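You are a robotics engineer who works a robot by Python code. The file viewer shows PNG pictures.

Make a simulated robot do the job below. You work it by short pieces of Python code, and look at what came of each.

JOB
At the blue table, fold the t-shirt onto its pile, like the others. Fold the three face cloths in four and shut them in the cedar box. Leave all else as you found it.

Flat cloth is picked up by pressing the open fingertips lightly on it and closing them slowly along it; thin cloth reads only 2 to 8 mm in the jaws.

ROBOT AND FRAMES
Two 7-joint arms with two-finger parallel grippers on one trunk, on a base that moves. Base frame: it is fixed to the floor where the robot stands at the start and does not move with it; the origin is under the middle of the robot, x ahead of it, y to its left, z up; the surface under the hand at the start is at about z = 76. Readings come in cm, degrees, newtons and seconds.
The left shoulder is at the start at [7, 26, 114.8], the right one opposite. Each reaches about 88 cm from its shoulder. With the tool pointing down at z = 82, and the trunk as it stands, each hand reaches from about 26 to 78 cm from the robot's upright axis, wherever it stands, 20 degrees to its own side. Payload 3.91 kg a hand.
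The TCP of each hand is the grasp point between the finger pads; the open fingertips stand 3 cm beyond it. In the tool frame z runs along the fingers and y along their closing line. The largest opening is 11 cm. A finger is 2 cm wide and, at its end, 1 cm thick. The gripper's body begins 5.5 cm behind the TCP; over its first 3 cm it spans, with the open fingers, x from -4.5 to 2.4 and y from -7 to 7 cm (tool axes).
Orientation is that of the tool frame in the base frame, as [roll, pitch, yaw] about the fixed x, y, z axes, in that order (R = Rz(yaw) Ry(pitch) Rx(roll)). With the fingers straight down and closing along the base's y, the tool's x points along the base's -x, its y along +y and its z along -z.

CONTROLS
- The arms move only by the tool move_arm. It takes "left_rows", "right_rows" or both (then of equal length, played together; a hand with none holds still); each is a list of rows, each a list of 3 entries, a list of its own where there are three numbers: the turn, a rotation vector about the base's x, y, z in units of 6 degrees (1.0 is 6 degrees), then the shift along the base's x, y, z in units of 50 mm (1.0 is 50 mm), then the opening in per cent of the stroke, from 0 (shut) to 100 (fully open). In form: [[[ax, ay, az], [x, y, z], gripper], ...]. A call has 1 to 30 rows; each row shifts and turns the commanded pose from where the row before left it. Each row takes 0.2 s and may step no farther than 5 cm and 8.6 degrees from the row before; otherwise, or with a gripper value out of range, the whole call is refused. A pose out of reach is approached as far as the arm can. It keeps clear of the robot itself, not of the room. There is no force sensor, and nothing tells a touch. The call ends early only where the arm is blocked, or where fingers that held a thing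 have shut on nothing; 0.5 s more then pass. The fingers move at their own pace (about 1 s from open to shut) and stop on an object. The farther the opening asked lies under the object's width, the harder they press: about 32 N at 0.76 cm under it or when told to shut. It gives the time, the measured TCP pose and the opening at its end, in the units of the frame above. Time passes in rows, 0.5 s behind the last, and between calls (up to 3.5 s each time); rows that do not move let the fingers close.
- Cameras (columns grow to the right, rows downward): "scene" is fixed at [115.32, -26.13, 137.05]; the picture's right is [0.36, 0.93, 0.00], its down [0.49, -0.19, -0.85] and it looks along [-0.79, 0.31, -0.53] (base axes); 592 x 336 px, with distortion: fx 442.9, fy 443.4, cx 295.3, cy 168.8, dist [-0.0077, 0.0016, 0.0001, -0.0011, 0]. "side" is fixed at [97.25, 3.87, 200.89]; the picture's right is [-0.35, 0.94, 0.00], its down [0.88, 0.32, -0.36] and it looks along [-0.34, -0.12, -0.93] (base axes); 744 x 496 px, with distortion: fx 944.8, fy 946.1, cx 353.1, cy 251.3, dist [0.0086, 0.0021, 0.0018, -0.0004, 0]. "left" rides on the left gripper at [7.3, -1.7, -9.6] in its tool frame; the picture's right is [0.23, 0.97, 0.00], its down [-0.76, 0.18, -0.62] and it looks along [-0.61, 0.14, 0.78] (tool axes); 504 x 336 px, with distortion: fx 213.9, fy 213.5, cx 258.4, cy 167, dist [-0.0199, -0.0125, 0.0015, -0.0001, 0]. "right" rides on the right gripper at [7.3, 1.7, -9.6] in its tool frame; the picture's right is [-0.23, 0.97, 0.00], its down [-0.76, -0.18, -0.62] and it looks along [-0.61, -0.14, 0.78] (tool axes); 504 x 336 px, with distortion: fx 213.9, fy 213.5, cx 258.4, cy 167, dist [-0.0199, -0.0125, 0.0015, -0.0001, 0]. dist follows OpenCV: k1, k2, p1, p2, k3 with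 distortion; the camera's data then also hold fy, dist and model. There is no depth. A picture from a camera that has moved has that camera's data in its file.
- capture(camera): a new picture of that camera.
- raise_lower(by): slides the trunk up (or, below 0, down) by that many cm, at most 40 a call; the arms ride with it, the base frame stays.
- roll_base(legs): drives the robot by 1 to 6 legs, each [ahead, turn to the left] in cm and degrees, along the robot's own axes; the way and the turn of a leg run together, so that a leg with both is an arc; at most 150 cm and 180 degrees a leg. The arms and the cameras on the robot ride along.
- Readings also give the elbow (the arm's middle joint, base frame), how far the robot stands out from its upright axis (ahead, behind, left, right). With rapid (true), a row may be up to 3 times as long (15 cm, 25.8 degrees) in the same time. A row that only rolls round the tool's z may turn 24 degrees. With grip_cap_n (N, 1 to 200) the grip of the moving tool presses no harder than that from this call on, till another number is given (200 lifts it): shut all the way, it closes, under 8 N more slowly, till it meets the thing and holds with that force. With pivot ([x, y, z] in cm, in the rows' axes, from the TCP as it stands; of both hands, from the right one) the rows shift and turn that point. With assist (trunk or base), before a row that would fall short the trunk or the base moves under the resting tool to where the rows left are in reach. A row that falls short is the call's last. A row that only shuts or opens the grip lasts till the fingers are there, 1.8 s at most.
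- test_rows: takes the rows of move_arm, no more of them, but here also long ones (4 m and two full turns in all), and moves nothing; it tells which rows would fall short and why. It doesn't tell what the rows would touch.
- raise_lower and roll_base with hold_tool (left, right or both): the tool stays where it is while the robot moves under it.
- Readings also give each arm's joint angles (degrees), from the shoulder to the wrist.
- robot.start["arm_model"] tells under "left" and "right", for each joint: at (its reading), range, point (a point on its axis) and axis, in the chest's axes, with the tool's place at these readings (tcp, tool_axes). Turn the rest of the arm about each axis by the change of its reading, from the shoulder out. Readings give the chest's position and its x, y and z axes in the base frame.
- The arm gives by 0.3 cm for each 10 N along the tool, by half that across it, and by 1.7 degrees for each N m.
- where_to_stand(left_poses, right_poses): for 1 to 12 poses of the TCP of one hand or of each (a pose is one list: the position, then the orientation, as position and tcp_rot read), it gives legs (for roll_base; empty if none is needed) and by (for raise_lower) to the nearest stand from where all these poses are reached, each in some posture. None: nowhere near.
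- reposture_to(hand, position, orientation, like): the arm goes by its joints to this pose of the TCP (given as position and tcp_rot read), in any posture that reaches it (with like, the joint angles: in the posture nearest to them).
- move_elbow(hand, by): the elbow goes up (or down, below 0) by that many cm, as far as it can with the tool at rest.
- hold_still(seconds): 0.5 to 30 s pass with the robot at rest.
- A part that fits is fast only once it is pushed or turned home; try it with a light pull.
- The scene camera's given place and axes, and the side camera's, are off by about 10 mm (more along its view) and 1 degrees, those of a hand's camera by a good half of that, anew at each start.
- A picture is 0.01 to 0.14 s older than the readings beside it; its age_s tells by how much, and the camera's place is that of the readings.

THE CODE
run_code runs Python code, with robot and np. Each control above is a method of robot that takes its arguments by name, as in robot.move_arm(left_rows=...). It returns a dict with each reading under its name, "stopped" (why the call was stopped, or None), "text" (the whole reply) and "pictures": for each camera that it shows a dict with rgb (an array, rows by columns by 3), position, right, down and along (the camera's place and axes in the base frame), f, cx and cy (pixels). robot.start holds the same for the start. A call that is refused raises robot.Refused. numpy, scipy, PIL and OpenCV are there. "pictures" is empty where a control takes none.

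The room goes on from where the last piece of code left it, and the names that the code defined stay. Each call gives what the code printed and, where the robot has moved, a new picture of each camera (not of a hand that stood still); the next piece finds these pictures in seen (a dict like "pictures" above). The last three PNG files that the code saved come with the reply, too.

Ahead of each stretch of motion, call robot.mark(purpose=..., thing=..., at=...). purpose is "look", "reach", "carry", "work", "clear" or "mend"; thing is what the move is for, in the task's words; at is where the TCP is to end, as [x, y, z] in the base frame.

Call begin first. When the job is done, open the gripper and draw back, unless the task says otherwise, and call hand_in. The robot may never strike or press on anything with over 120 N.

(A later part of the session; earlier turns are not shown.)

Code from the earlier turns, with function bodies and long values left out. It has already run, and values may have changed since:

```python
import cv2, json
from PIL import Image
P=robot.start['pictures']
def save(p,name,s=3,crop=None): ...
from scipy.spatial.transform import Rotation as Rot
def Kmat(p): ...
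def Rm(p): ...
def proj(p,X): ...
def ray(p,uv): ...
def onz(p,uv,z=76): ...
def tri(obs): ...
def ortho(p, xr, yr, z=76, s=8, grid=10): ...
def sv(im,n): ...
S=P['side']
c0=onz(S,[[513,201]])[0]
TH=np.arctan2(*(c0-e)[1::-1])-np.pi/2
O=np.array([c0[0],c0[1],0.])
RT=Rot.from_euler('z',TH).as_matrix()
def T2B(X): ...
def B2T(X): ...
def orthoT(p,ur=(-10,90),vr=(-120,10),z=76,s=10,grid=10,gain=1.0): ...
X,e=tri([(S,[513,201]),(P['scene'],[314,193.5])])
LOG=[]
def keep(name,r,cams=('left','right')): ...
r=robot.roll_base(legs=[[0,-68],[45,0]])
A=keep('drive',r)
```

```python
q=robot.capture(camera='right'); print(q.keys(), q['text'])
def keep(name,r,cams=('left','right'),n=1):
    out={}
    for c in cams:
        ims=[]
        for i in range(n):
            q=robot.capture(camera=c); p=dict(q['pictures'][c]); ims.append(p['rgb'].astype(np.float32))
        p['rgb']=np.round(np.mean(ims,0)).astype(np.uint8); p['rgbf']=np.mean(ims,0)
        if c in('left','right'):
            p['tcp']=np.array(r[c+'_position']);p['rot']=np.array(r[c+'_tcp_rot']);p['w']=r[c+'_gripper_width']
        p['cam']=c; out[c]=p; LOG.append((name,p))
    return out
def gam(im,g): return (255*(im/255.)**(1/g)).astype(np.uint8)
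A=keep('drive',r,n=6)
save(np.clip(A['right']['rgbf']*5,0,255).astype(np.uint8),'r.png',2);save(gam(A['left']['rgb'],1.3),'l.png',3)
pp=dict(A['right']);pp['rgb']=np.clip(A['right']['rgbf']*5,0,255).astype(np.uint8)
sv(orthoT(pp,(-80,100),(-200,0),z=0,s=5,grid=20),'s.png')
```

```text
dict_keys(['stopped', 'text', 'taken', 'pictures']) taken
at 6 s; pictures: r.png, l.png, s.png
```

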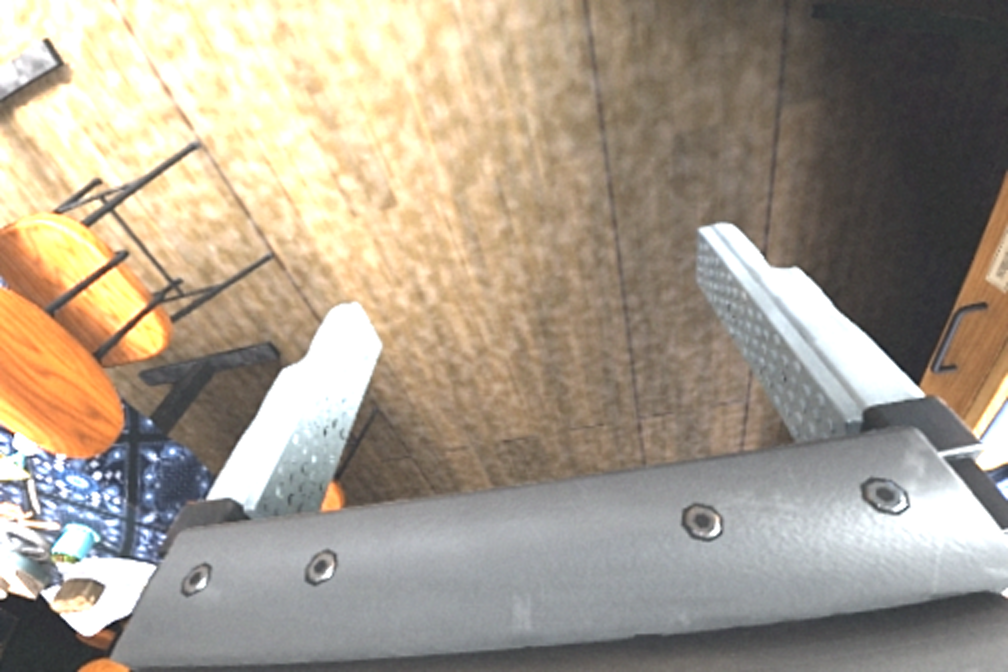

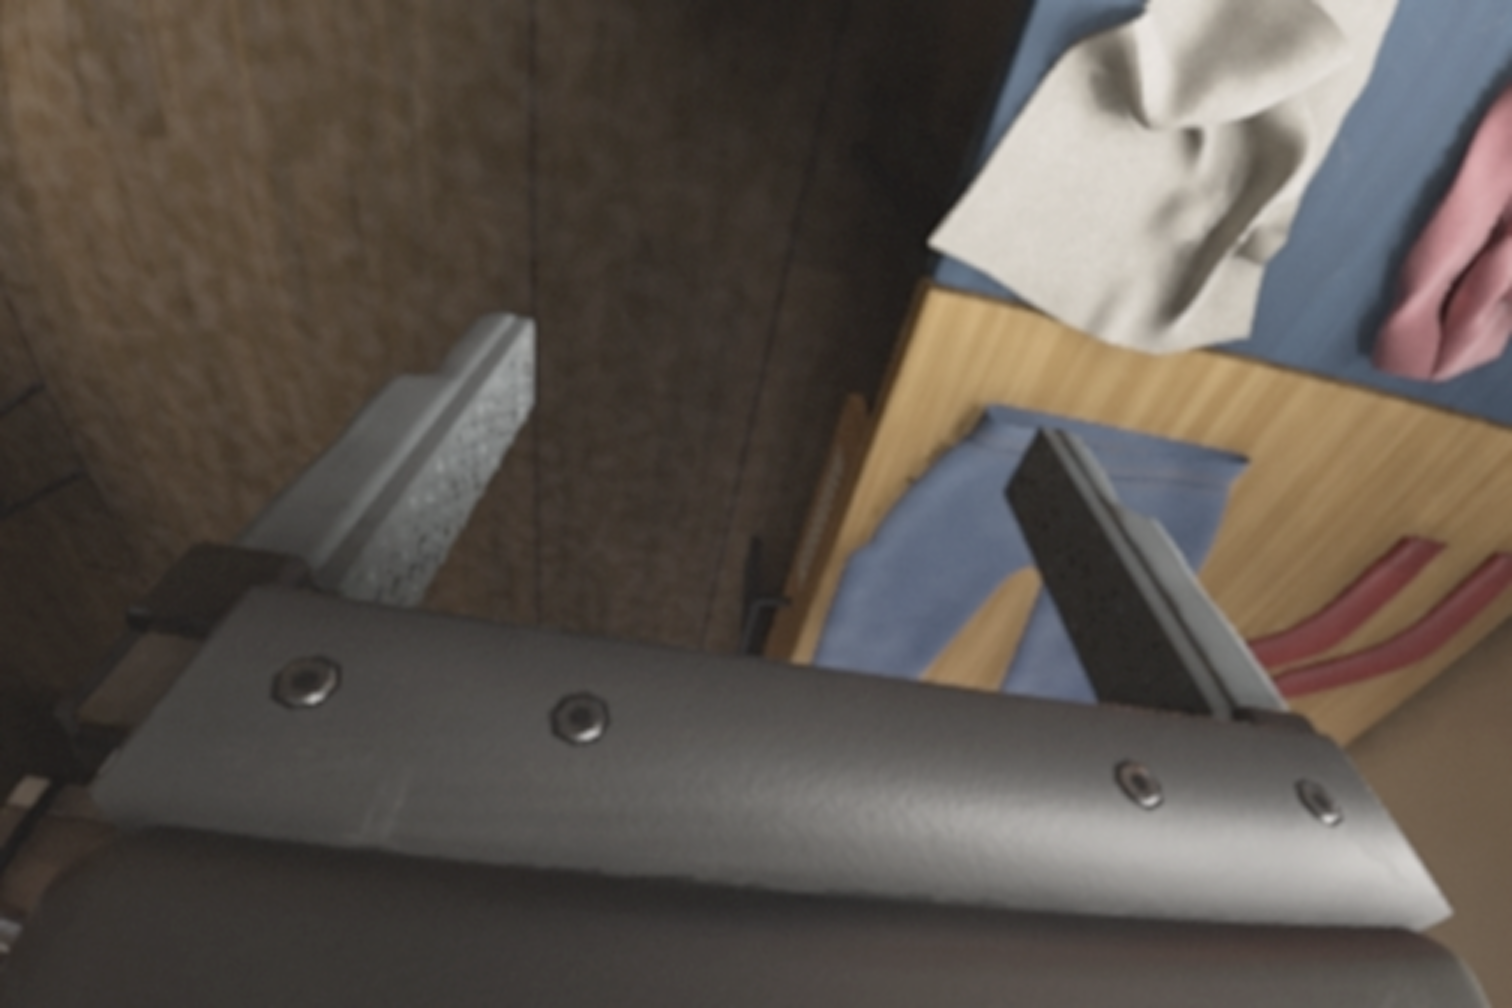

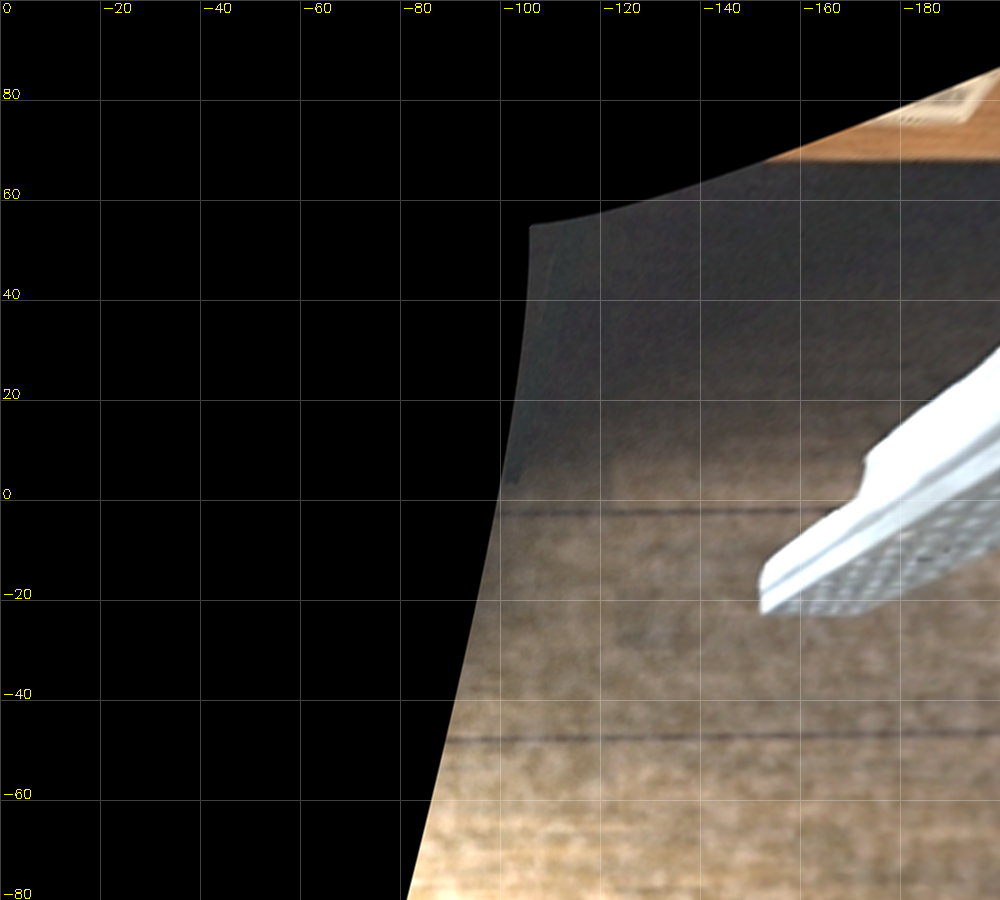

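```python
def baseT(r):
    x,y,h=r['robot x, y, heading']; b=B2T([x,y,0]); return np.round([b[0],b[1],h-np.degrees(TH)],1)
print(baseT(r))
r=robot.roll_base(legs=[[24.5,90.5]])
print(r['text'],baseT(r))
A=keep('stand1',r,n=4)
sv(orthoT(A['right'],(10,80),(-110,10),s=12,gain=1.3),'r.png');sv(orthoT(A['left'],(10,80),(-90,10),s=12,gain=1.3),'l.png')
```

```text
[-36.9 -36.5 -90.5]
t: 9.9
left_position: [80.02, -4.35, 108.26]
left_tcp_rot: [179.7, 0.0, -158.8]
left_gripper_width: 11.0
left_joint angles: [125.7, 25.0, -117.9, 83.0, -83.7, 32.8, 141.3]
left_elbow: [56.0, 0.1, 134.3]
right_position: [99.64, -54.23, 111.95]
right_tcp_rot: [-180.0, -0.1, -158.4]
right_gripper_width: 11.0
right_joint angles: [130.9, 22.8, -122.7, 79.7, -83.9, 39.0, 138.0]
right_elbow: [83.3, -72.7, 137.0]
trunk travel left (down, up): [-65.8, 28.2]
robot x, y, heading: [36.5, -50.07, 21.4]
stands out: [63.0, 28.0, 48.0, 47.0]
chest position: [36.48, -50.17, 114.77]
chest axes: [[0.9298, 0.3682, 0.0001], [-0.3682, 0.9298, 0.0005], [0.0001, -0.0005, 1.0]]
cut short: leg 1 [-21.4 -52.1  -0.3]
at 10 s; pictures: scene, right, left, side, r.png, l.png
```

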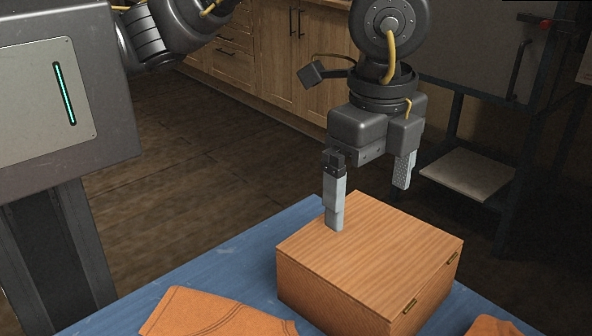

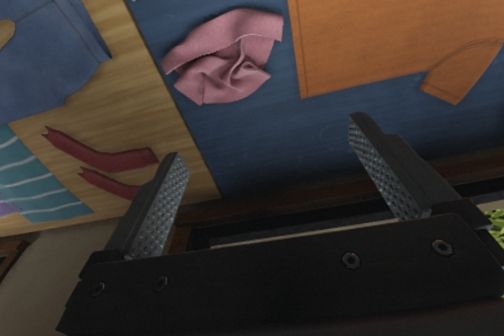

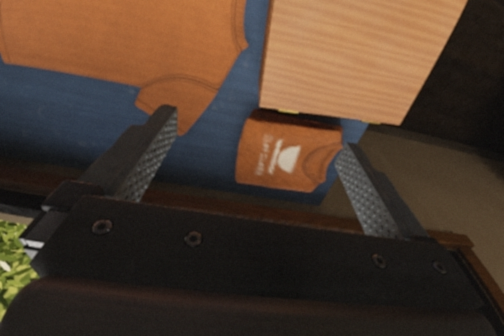

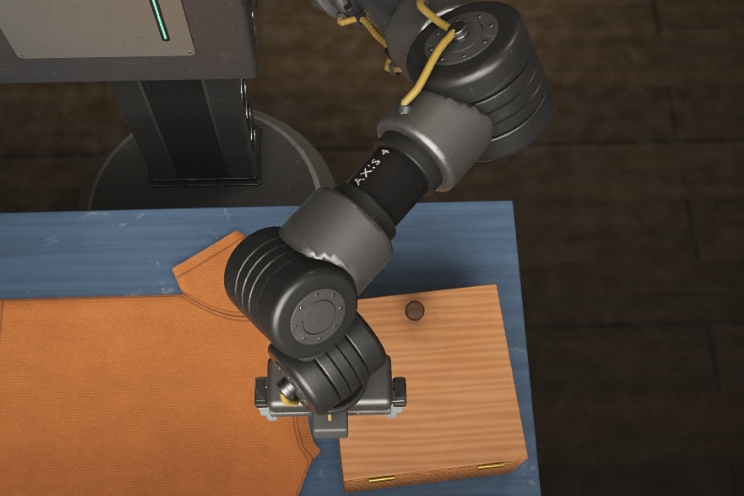

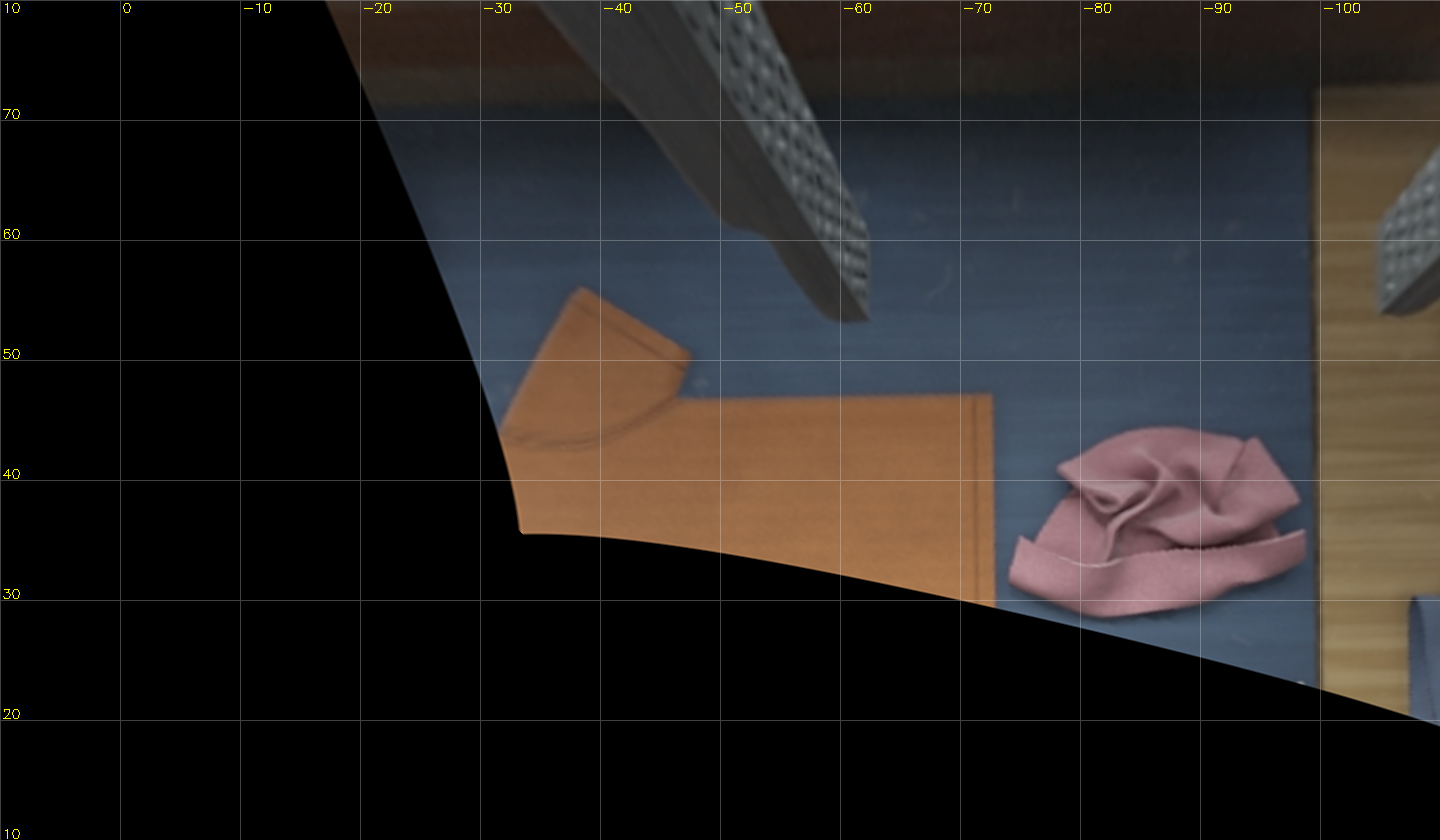

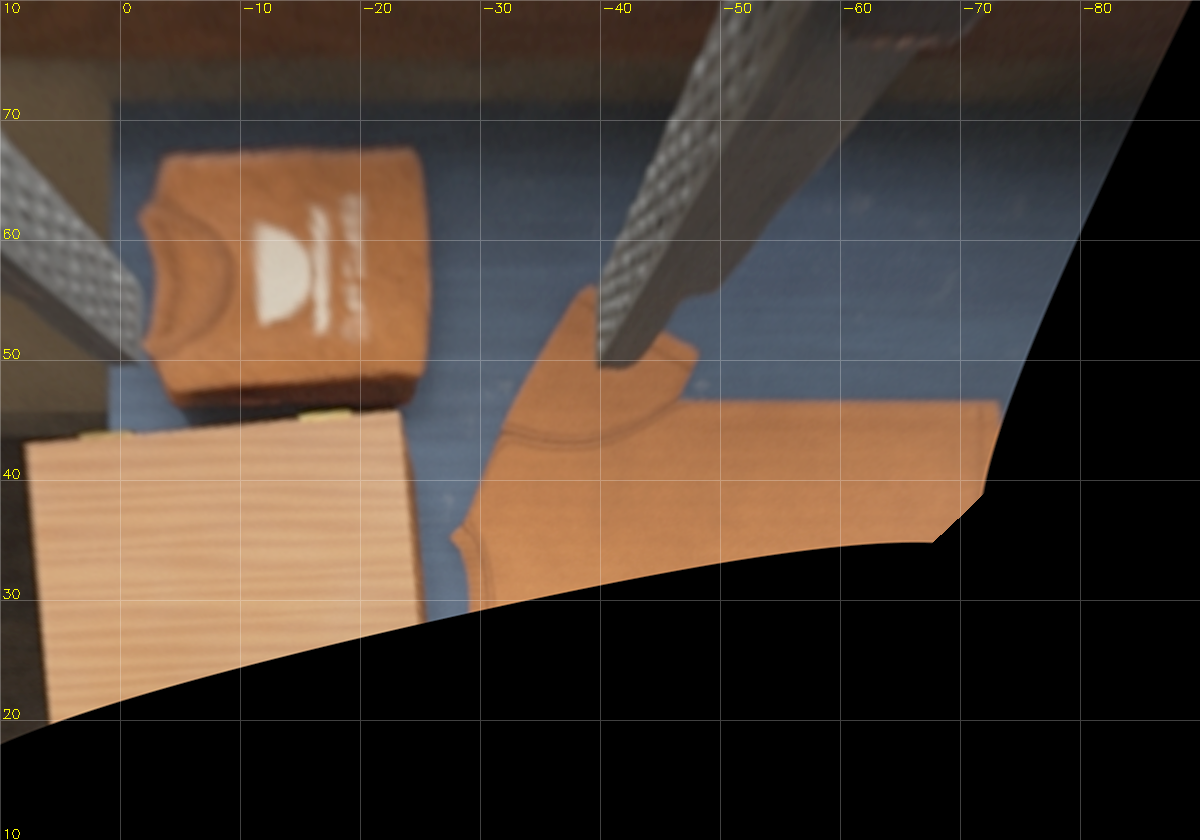

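```python
print({k:v for k,v in r.items() if k not in('pictures','text')})
D={ (n,p['cam']):p for n,p in LOG}
sv(orthoT(D['drive','left'],(-5,50),(-115,-70),s=20,gain=1.1),'r.png')
save(A['left'],'l.png',8,(220,90,370,210))
save(A['right'],'s.png',8,(150,0,300,120))
```

```text
{'stopped': None, 't': 9.9, 'left_position': [80.02, -4.35, 108.26], 'left_tcp_rot': [179.7, 0.0, -158.8], 'left_gripper_width': 11.0, 'left_joint angles': [125.7, 25.0, -117.9, 83.0, -83.7, 32.8, 141.3], 'left_elbow': [56.0, 0.1, 134.3], 'right_position': [99.64, -54.23, 111.95], 'right_tcp_rot': [-180.0, -0.1, -158.4], 'right_gripper_width': 11.0, 'right_joint angles': [130.9, 22.8, -122.7, 79.7, -83.9, 39.0, 138.0], 'right_elbow': [83.3, -72.7, 137.0], 'trunk travel left (down, up)': [-65.8, 28.2], 'robot x, y, heading': [36.5, -50.07, 21.4], 'stands out': [63.0, 28.0, 48.0, 47.0], 'chest position': [36.48, -50.17, 114.77], 'chest axes': [[0.9298, 0.3682, 0.0001], [-0.3682, 0.9298, 0.0005], [0.0001, -0.0005, 1.0]], 'cut short': 'leg 1'}
at 10 s; pictures: r.png, l.png, s.png
```

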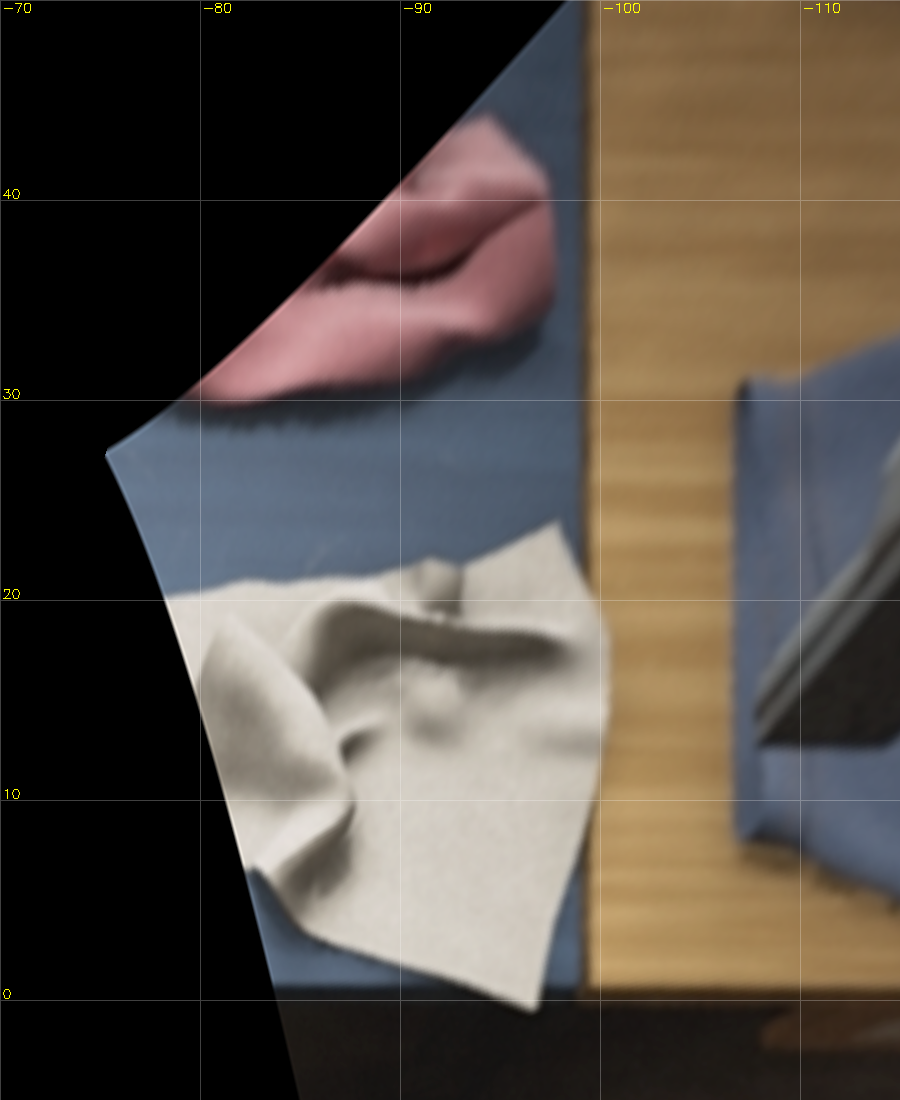

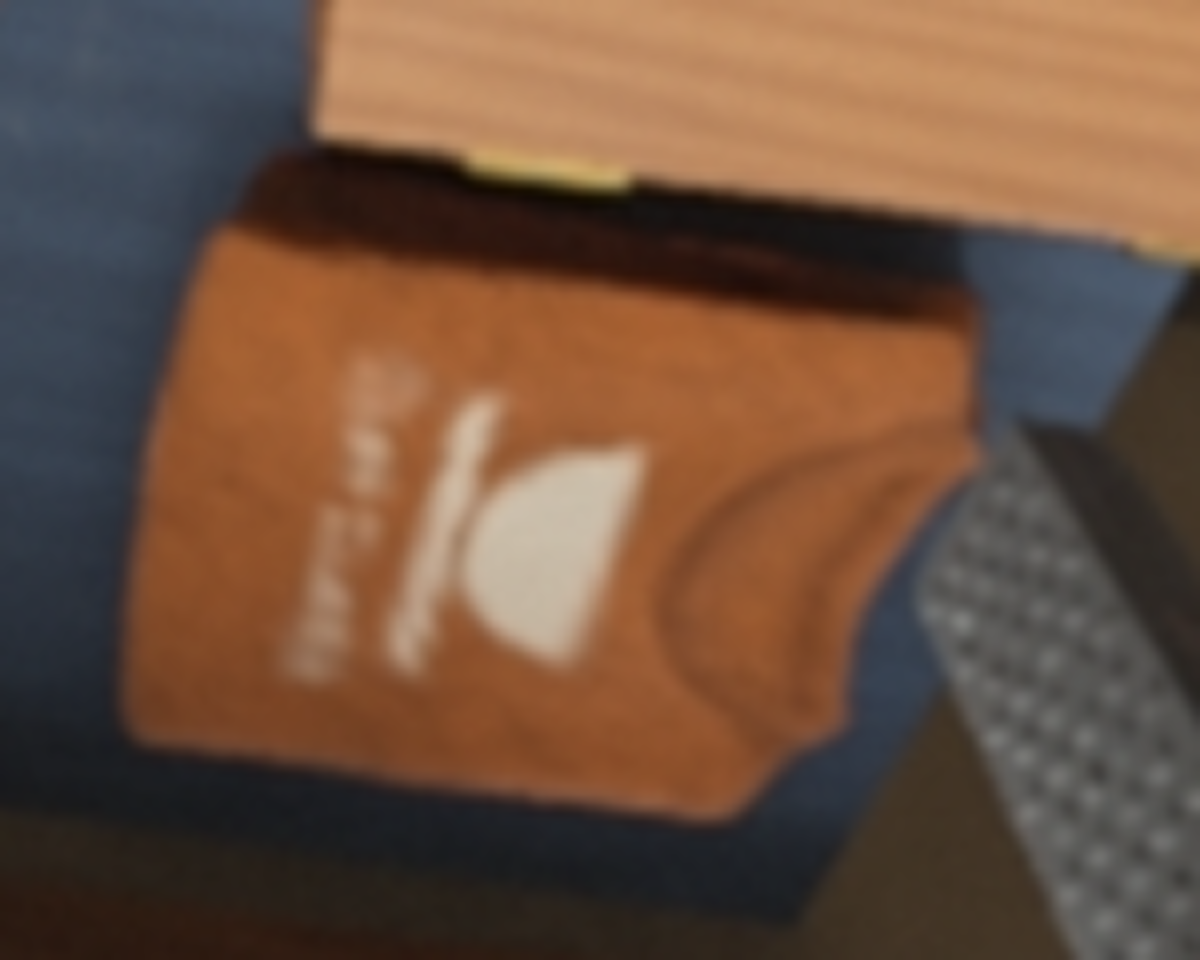

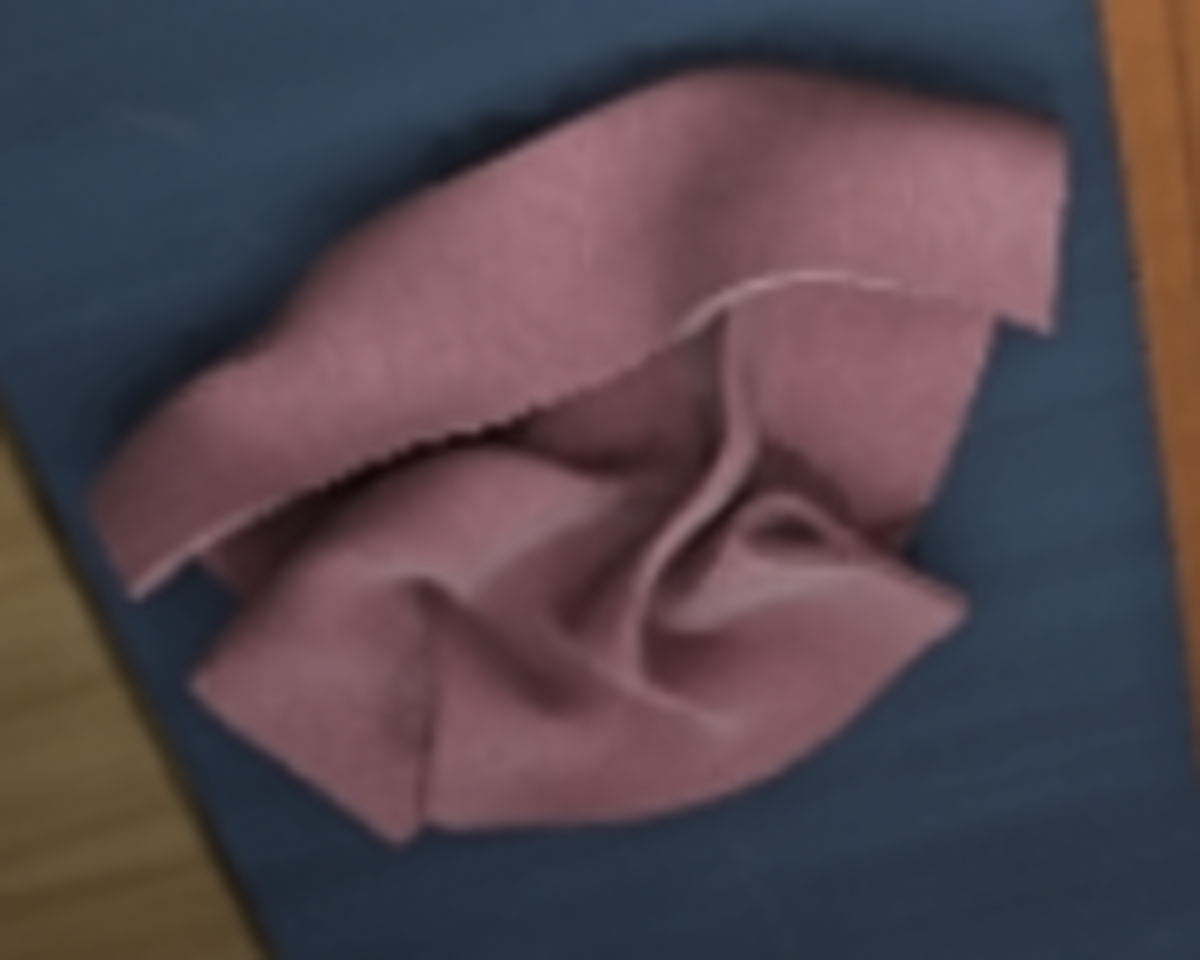

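```python
from scipy.interpolate import PchipInterpolator
from scipy.spatial.transform import Slerp
R0=np.diag([-1.,1,-1])
def ori(yaw=0,fwd=0,side=0):
    # table frame; fwd>0: fingers point to +u ; side>0: fingers point to +v
    t=np.radians([side,-fwd,0]); return Rot.from_rotvec(t)*Rot.from_euler('z',yaw,degrees=True)*Rot.from_matrix(R0)
RTr=Rot.from_matrix(RT)
def meas(r,h):
    return B2T(r[h+'_position']), RTr.inv()*Rot.from_euler('xyz',r[h+'_tcp_rot'],degrees=True)
CMD={}
def sync(r,hs=('left','right'),w=None):
    for h in hs:
        p,R=meas(r,h); CMD[h]=(p,R,CMD[h][2] if h in CMD else 11.)
sync(r)
def desc(R):
    M=R.as_matrix(); z=M[:,2]
    ax=np.cross([0,0,-1],z); s=np.linalg.norm(ax); a=np.arctan2(s,-z[2])
    t=ax/s*a if s>1e-9 else np.zeros(3)
    Y=(Rot.from_rotvec(t).inv()*R*Rot.from_matrix(R0).inv()).as_rotvec(degrees=True)[2]
    return np.round([Y,-np.degrees(t[1]),np.degrees(t[0])],1)
def plan(h,wps,ns,start=None,smooth=True):
    # wps: list of (pos,R,width) (None keeps), ns rows per segment -> list of poses
    p,R,w=start or CMD[h]; Ps=[np.array(p,float)];Rs=[R];Ws=[w]
    for (a,b,c) in wps:
        Ps.append(Ps[-1] if a is None else np.array(a,float));Rs.append(Rs[-1] if b is None else b);Ws.append(Ws[-1] if c is None else c)
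    ts=np.r_[0,np.cumsum(ns)]; tt=np.arange(1,ts[-1]+1)
    if smooth and len(ts)>2: PP=PchipInterpolator(ts,np.array(Ps))(tt)
    else: PP=np.stack([np.interp(tt,ts,np.array(Ps)[:,i]) for i in range(3)],1)
    RR=Slerp(ts,Rot.concatenate(Rs))(tt); WW=np.interp(tt,ts,Ws)
    return [(PP[i],RR[i],WW[i]) for i in range(len(tt))]
def torows(h,poses,start=None):
    p,R,w=start or CMD[h]; rows=[]
    for (a,b,c) in poses:
        rv=RT@(b*R.inv()).as_rotvec(degrees=True); d=RT@(a-p)
        rows.append([(rv/6).tolist(),(d/5).tolist(),float(np.clip(c/11*100,0,100))]); p,R=a,b
    return rows
def status(r):
    s='t=%.1f stopped=%s base=%s chestz=%.1f'%(r['t'],r['stopped'],baseT(r),r['chest position'][2])
    for h in('left','right'):
        p,R=meas(r,h); s+='\n %s %s ori %s w=%.2f  err %s %.1fdeg  J=%s elbow %s'%(h,np.round(p,2),desc(R),r[h+'_gripper_width'],np.round(p-CMD[h][0],2),np.degrees((R*CMD[h][1].inv()).magnitude()),r[h+'_joint angles'],np.round(B2T(r[h+'_elbow'])))
    known=set(robot.start.keys())
    ex={k:v for k,v in r.items() if k not in known}
    print(s, ex if ex else '')
def go(L=None,Rr=None,**kw):
    global r
    n=max(len(L or []),len(Rr or []))
    if L and len(L)<n: L=L+[L[-1]]*(n-len(L))
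    if Rr and len(Rr)<n: Rr=Rr+[Rr[-1]]*(n-len(Rr))
    for i in range(0,n,30):
        a={}
        if L: a['left_rows']=torows('left',L[i:i+30])
        if Rr: a['right_rows']=torows('right',Rr[i:i+30])
        r=robot.move_arm(**a,**kw)
        if L: CMD['left']=L[i:i+30][-1]
        if Rr: CMD['right']=Rr[i:i+30][-1]
        if r['stopped']: break
    status(r); return r
def test(L=None,Rr=None):
    a={}
    n=max(len(L or []),len(Rr or []))
    if L and len(L)<n: L=L+[L[-1]]*(n-len(L))
    if Rr and len(Rr)<n: Rr=Rr+[Rr[-1]]*(n-len(Rr))
    if L: a['left_rows']=torows('left',L)
    if Rr: a['right_rows']=torows('right',Rr)
    q=robot.test_rows(**a); print(q['text']); return q
def mark(p,t,at): robot.mark(purpose=p,thing=t,at=[float(x) for x in T2B(at)])
status(r)
Lw=[([18,-38,98],ori(-55),3),([7,-41.3,84],ori(-90),3),([7,-41.3,79],None,None),([20,-41.3,90],ori(-90,-15),0),([33,-41.3,80],ori(-90,-35),0),([40,-41.3,88],ori(-90,0),3),([53,-41,79],ori(-90,0),3),([40,-41,90],ori(-90,15),3),([27,-41,80],ori(-90,35),3)]
Rw=[([22,-74,98],ori(55),3),([15.5,-70.5,84],ori(90),3),([15.5,-70.5,79],None,None),([20,-70.5,83],ori(90,-15),0),([25,-70.5,80],ori(90,-35),0),([35,-70.5,88],ori(90,0),3),([44.5,-70.5,79],ori(90,0),3),([40,-70.5,83],ori(90,15),3),([35,-70.5,80],ori(90,35),3)]
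q=test(plan('left',Lw,[1]*9),plan('right',Rw,[1]*9))
```

```text
t=9.9 stopped=None base=[-21.4 -52.1  -0.3] chestz=114.8
 left [ 35.93 -25.71 108.26] ori [-0.5  0.   0.3] w=11.00  err [0. 0. 0.] 0.0deg  J=[125.7, 25.0, -117.9, 83.0, -83.7, 32.8, 141.3] elbow [ 15. -13. 134.]
 right [ 35.73 -79.31 111.95] ori [-0.1 -0.1  0. ] w=11.00  err [0. 0. 0.] 0.0deg  J=[130.9, 22.8, -122.7, 79.7, -83.9, 39.0, 138.0] elbow [ 14. -90. 137.] {'cut short': 'leg 1'}
left hand would fall short: row 5, 7, 8 (row 5: joint 3 at its end (1 is at the shoulder); short by 1.2 cm and 1.0 degrees; another posture of the arm reaches the last pose; with assist the robot looks for a place from which the rows are in reach)
at 10 s; pictures: scene, side
```

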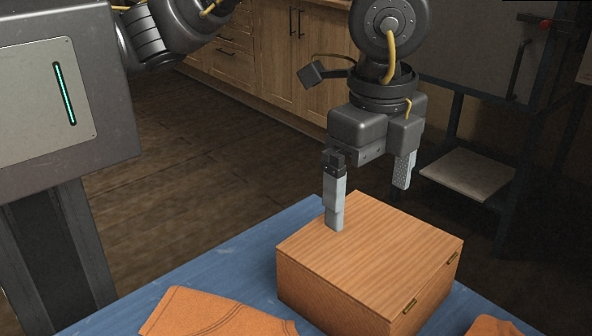

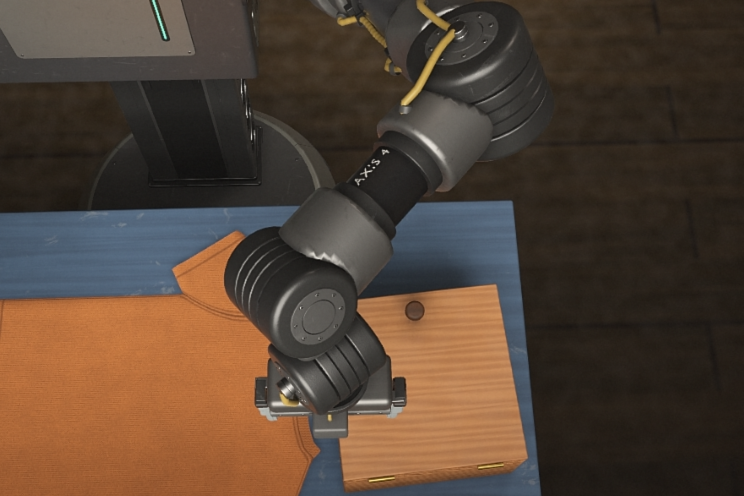

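```python
L=plan('left',[([20,-38,98],ori(-50),6),([7.0,-41.5,85],ori(-90),3.2)],[7,7])
Rr=plan('right',[([23,-74,99],ori(50),6),([15.6,-70.8,85],ori(90),3.2)],[7,7])
q=test(L,Rr)
mark('reach','t-shirt',[7,-41.5,85])
go(L,Rr)
A=keep('near_hover',r,('left','right','side','scene'),n=3)
save(A['left'],'l.png',3);save(A['right'],'r.png',3)
```

```text
every row is in reach
t=13.8 stopped=None base=[-21.4 -52.1  -0.3] chestz=114.7
 left [  6.99 -41.48  85.03] ori [-89.8  -0.    0. ] w=3.20  err [-0.01  0.02  0.03] 0.2deg  J=[115.1, -5.8, -130.4, 143.9, -43.2, -14.6, 134.2] elbow [ 20. -32. 129.]
 right [ 15.62 -70.82  84.99] ori [90.1 -0.1 -0. ] w=3.20  err [ 0.02 -0.02 -0.01] 0.1deg  J=[109.8, 20.9, -127.8, 135.1, -55.4, -6.6, 105.6] elbow [ 20. -89. 125.] {"left joints allow a turn about the tool's z of": [300.0, -40.0], "right joints allow a turn about the tool's z of": [60.0, -270.0]}
at 14 s; pictures: scene, right, left, side, l.png, r.png
```

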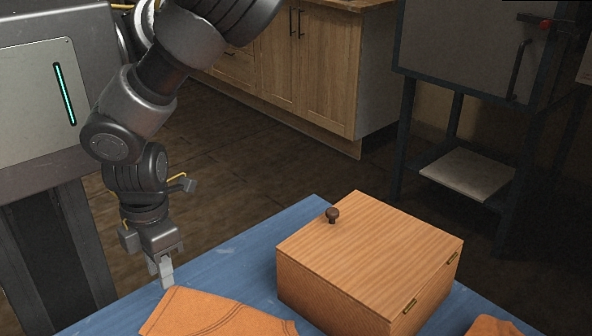

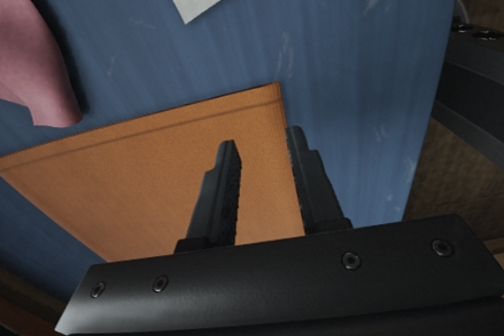

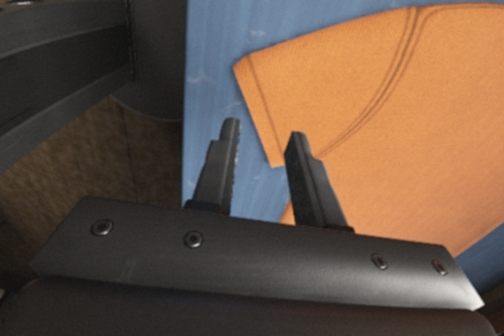

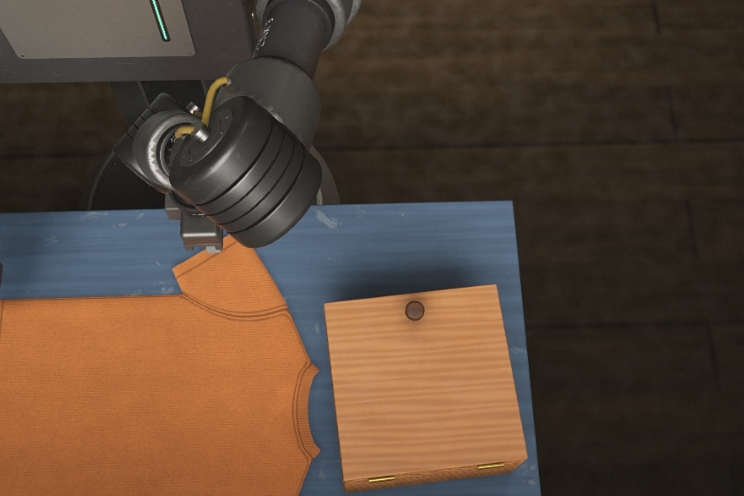

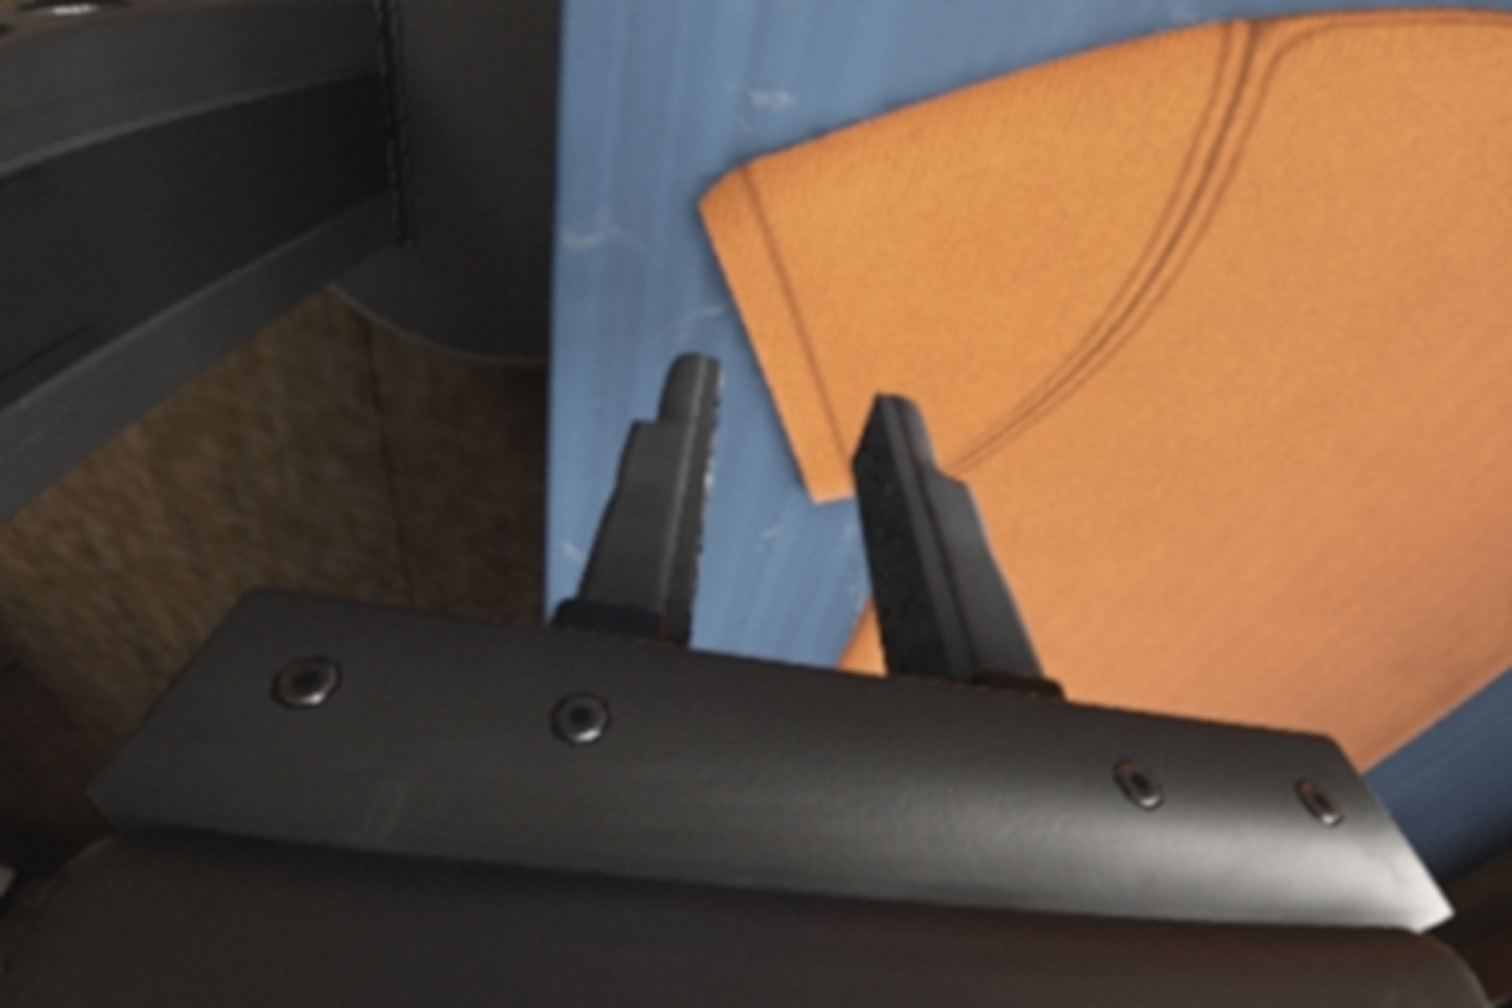

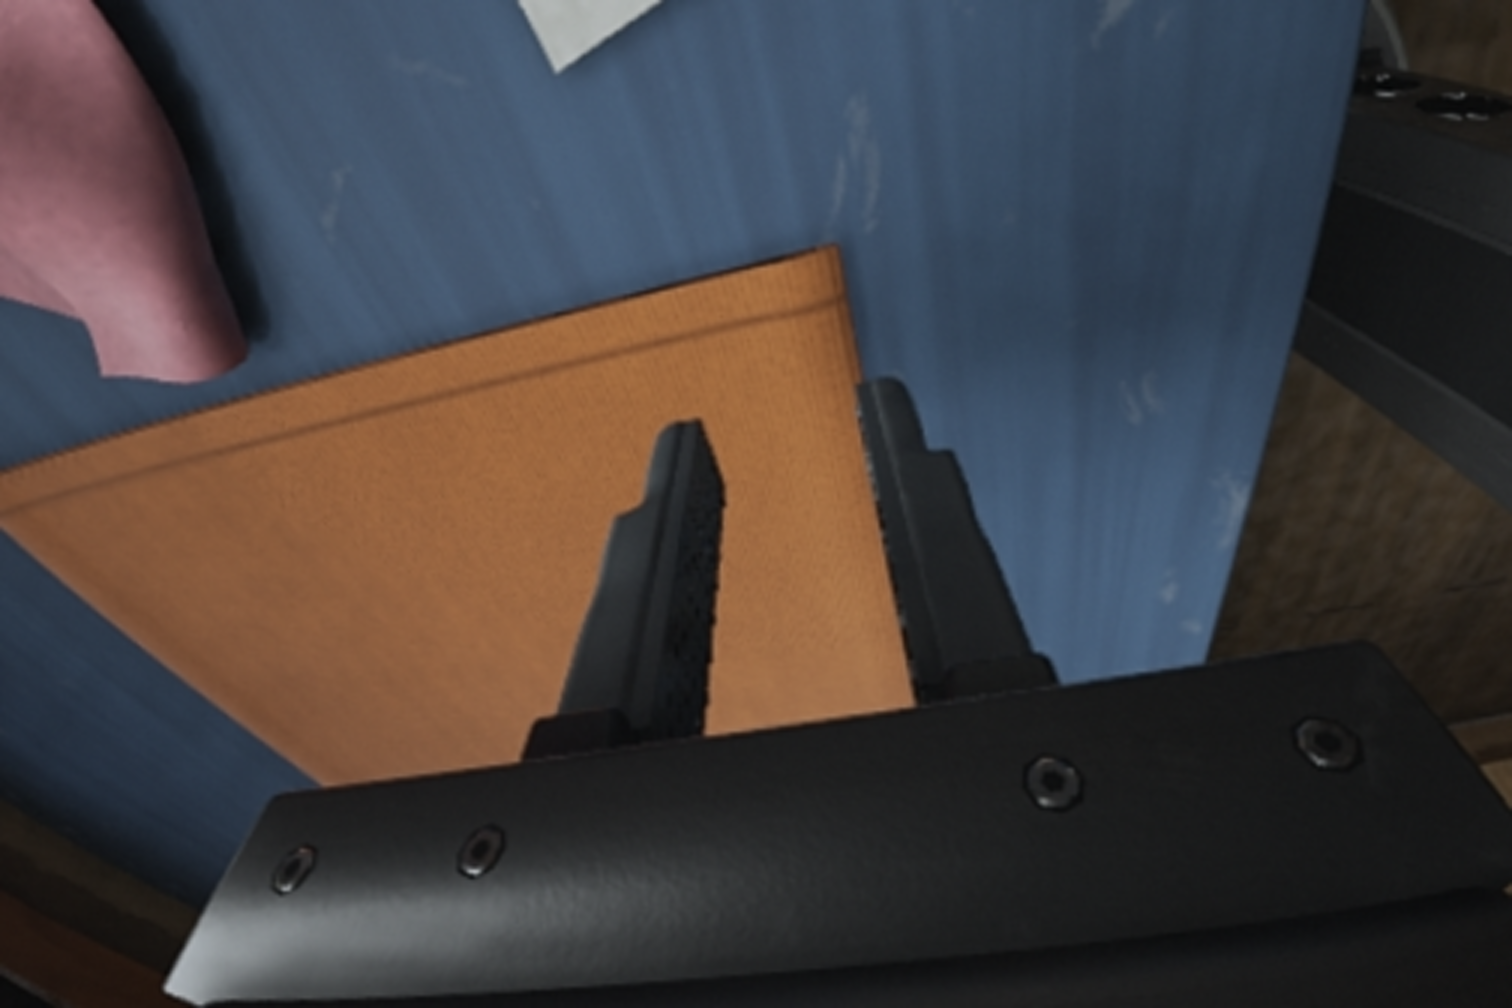

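```python
for c in('left','right','side','scene'):
    p=dict(P[c]);p['cam']=c
    if c in('left','right'): p['tcp']=np.array(robot.start[c+'_position']);p['rot']=np.array(robot.start[c+'_tcp_rot']);p['w']=11.
    LOG.append(('start',p))
D={ (n,p['cam']):p for n,p in LOG}
def toolpts(p,X):
    return p['tcp']+Rot.from_euler('xyz',p['rot'],degrees=True).apply(X)
ims=[]
for n in('stand1','near_hover'):
  row=[]
  for c in('left','right'):
    p=D[n,c];w=p['w']/2
    X=np.array([[1,w,3],[-1,w,3],[1,-w,3],[-1,-w,3]])
    uv=proj(p,toolpts(p,X));print(n,c,np.round(uv,1).tolist())
    for k in(0,2):
        cx,cy=np.round(uv[k]).astype(int)
        cr=cv2.resize(gam(p['rgb'][cy-20:cy+40,cx-24:cx+24],1.5),None,fx=8,fy=8,interpolation=cv2.INTER_CUBIC)
        for j in(k,k+1):
            a=(uv[j]-[cx-24,cy-20]+.5)*8; cv2.circle(cr,(int(a[0]),int(a[1])),3,(255,0,0),-1)
        cv2.putText(cr,'%d %d'%(cx-24,cy-20),(2,14),0,.5,(255,255,0),1)
        row.append(cr)
  ims.append(np.hstack(row))
sv(np.vstack(ims),'s.png')
```

```text
stand1 left [[338.5, 140.0], [326.4, 162.4], [174.9, 105.5], [175.1, 133.1]]
stand1 right [[342.4, 106.9], [342.2, 134.6], [177.3, 141.5], [189.5, 163.9]]
near_hover left [[284.7, 129.2], [276.4, 153.2], [237.3, 119.1], [232.5, 144.7]]
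near_hover right [[279.0, 120.5], [283.9, 146.1], [231.1, 130.5], [239.6, 154.6]]
at 14 s; pictures: s.png
```

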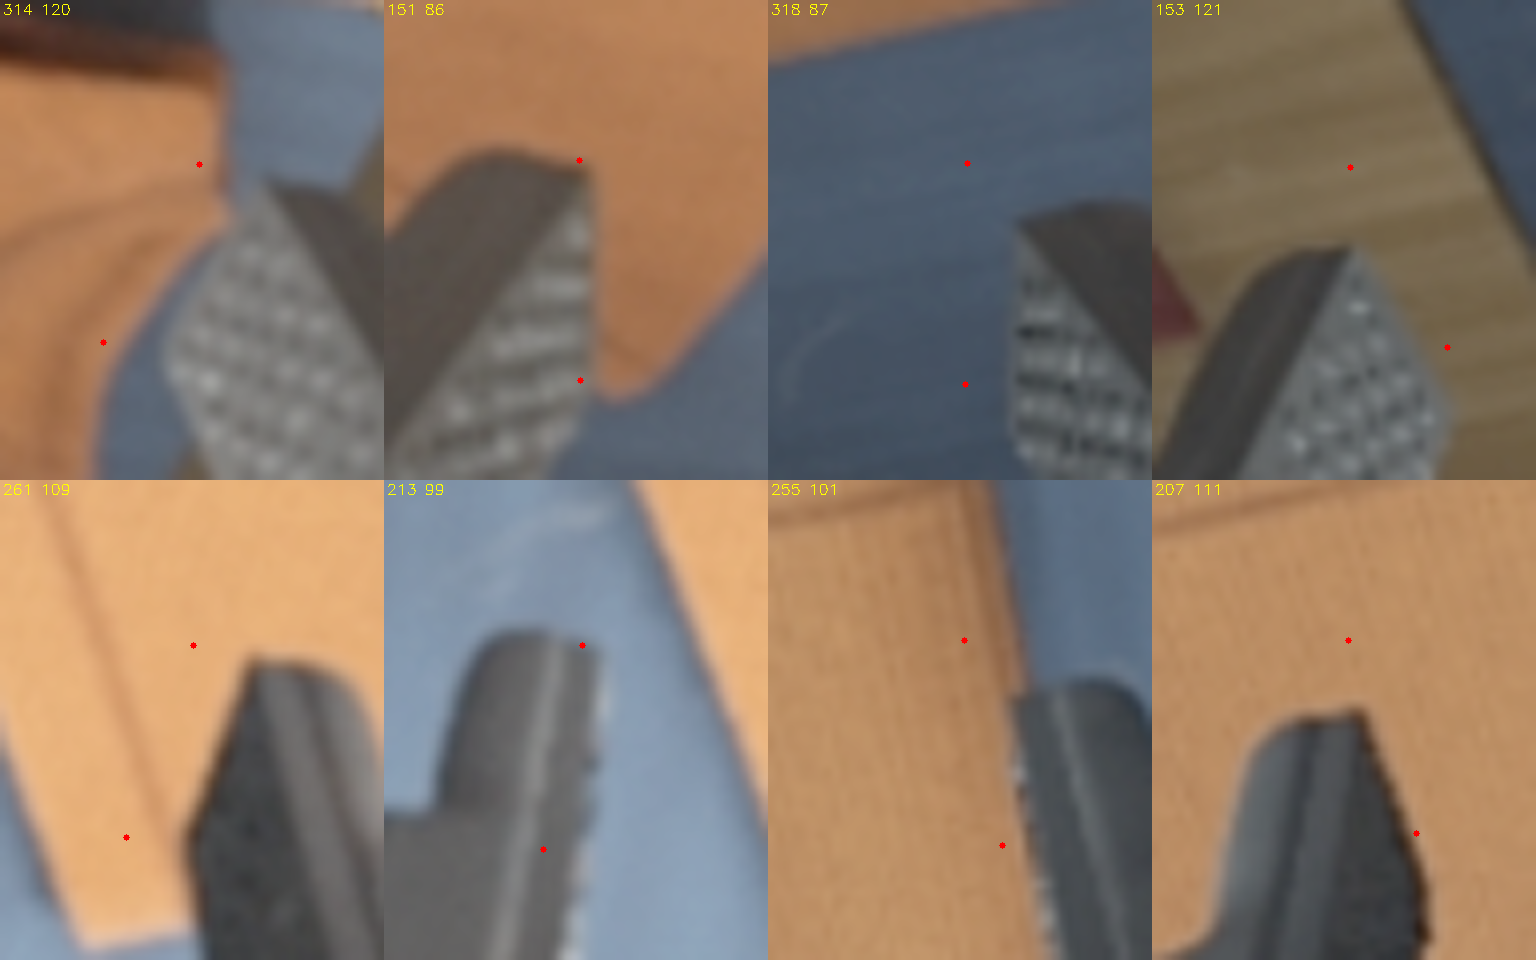

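```python
from scipy.optimize import least_squares
TIPS=[('left',11,[1,1],(346.5,141.8)),('left',11,[-1,1],(333.9,164.5)),('left',11,[1,-1],(176.5,106.8)),('left',11,[-1,-1],(177,134.9)),
('right',11,[1,1],(348.5,114)),('right',11,[-1,1],(347.8,141.5)),('right',11,[1,-1],(178.1,150.9)),('right',11,[-1,-1],(190.4,173)),
('left',3.2,[1,1],(291.8,130.4)),('left',3.2,[-1,1],(283.5,154.8)),('left',3.2,[1,-1],(239.8,119.8)),('right',3.2,[1,1],(285,127.6)),('right',3.2,[1,-1],(233.1,139))]
feats={'slLow':(9.2,-48.8,.3),'slTop':(3.8,-39.6,.3),'pit':(13,-47.3,.3),'seamN':(15.3,-32.7,.3),'colN':(24.3,-28.4,.3),'colF':(35,-28.4,.3),'hemN':(13.5,-73,.3),'hemF':(47,-73,.3),'slFt':(56.2,-38.8,.3),'slFl':(50.7,-47.6,.3),'pitF':(46.7,-46.4,.3),'seamF':(44,-31.6,.3),'scr1':(2.2,-27,0),'scr2':(2.3,-56.5,0),'scr3':(4.4,-66.2,0),'scr4':(2.2,-36.5,0),'tFL':(0,0,0),'tBL':(71,0.5,0),'tFR':(0.5,-99.5,0),'tBR':(72,-99.5,0),'jean':(30.7,-107,.3)}
views=[('start','left'),('start','right'),('start','side'),('start','scene'),('drive','left'),('stand1','left'),('stand1','right'),('near_hover','left'),('near_hover','right')]
tiles=[]
for v in views:
    row=[]
    for k,f in feats.items():
        im=orthoT(D[v],(f[0]-3.5,f[0]+3.5),(f[1]-3.5,f[1]+3.5),z=76+f[2],s=10,grid=0,gain=1.3)[:70,:70]
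        im=cv2.copyMakeBorder(im,1,1,1,1,0); row.append(im)
    tiles.append(np.hstack(row))
im=np.vstack([np.zeros((16,tiles[0].shape[1],3),np.uint8)]+tiles)
for i,k in enumerate(feats): cv2.putText(im,k,(72*i+2,12),0,.45,(255,255,0),1)
sv(im,'s.png')
```

```text
at 14 s; pictures: s.png
```

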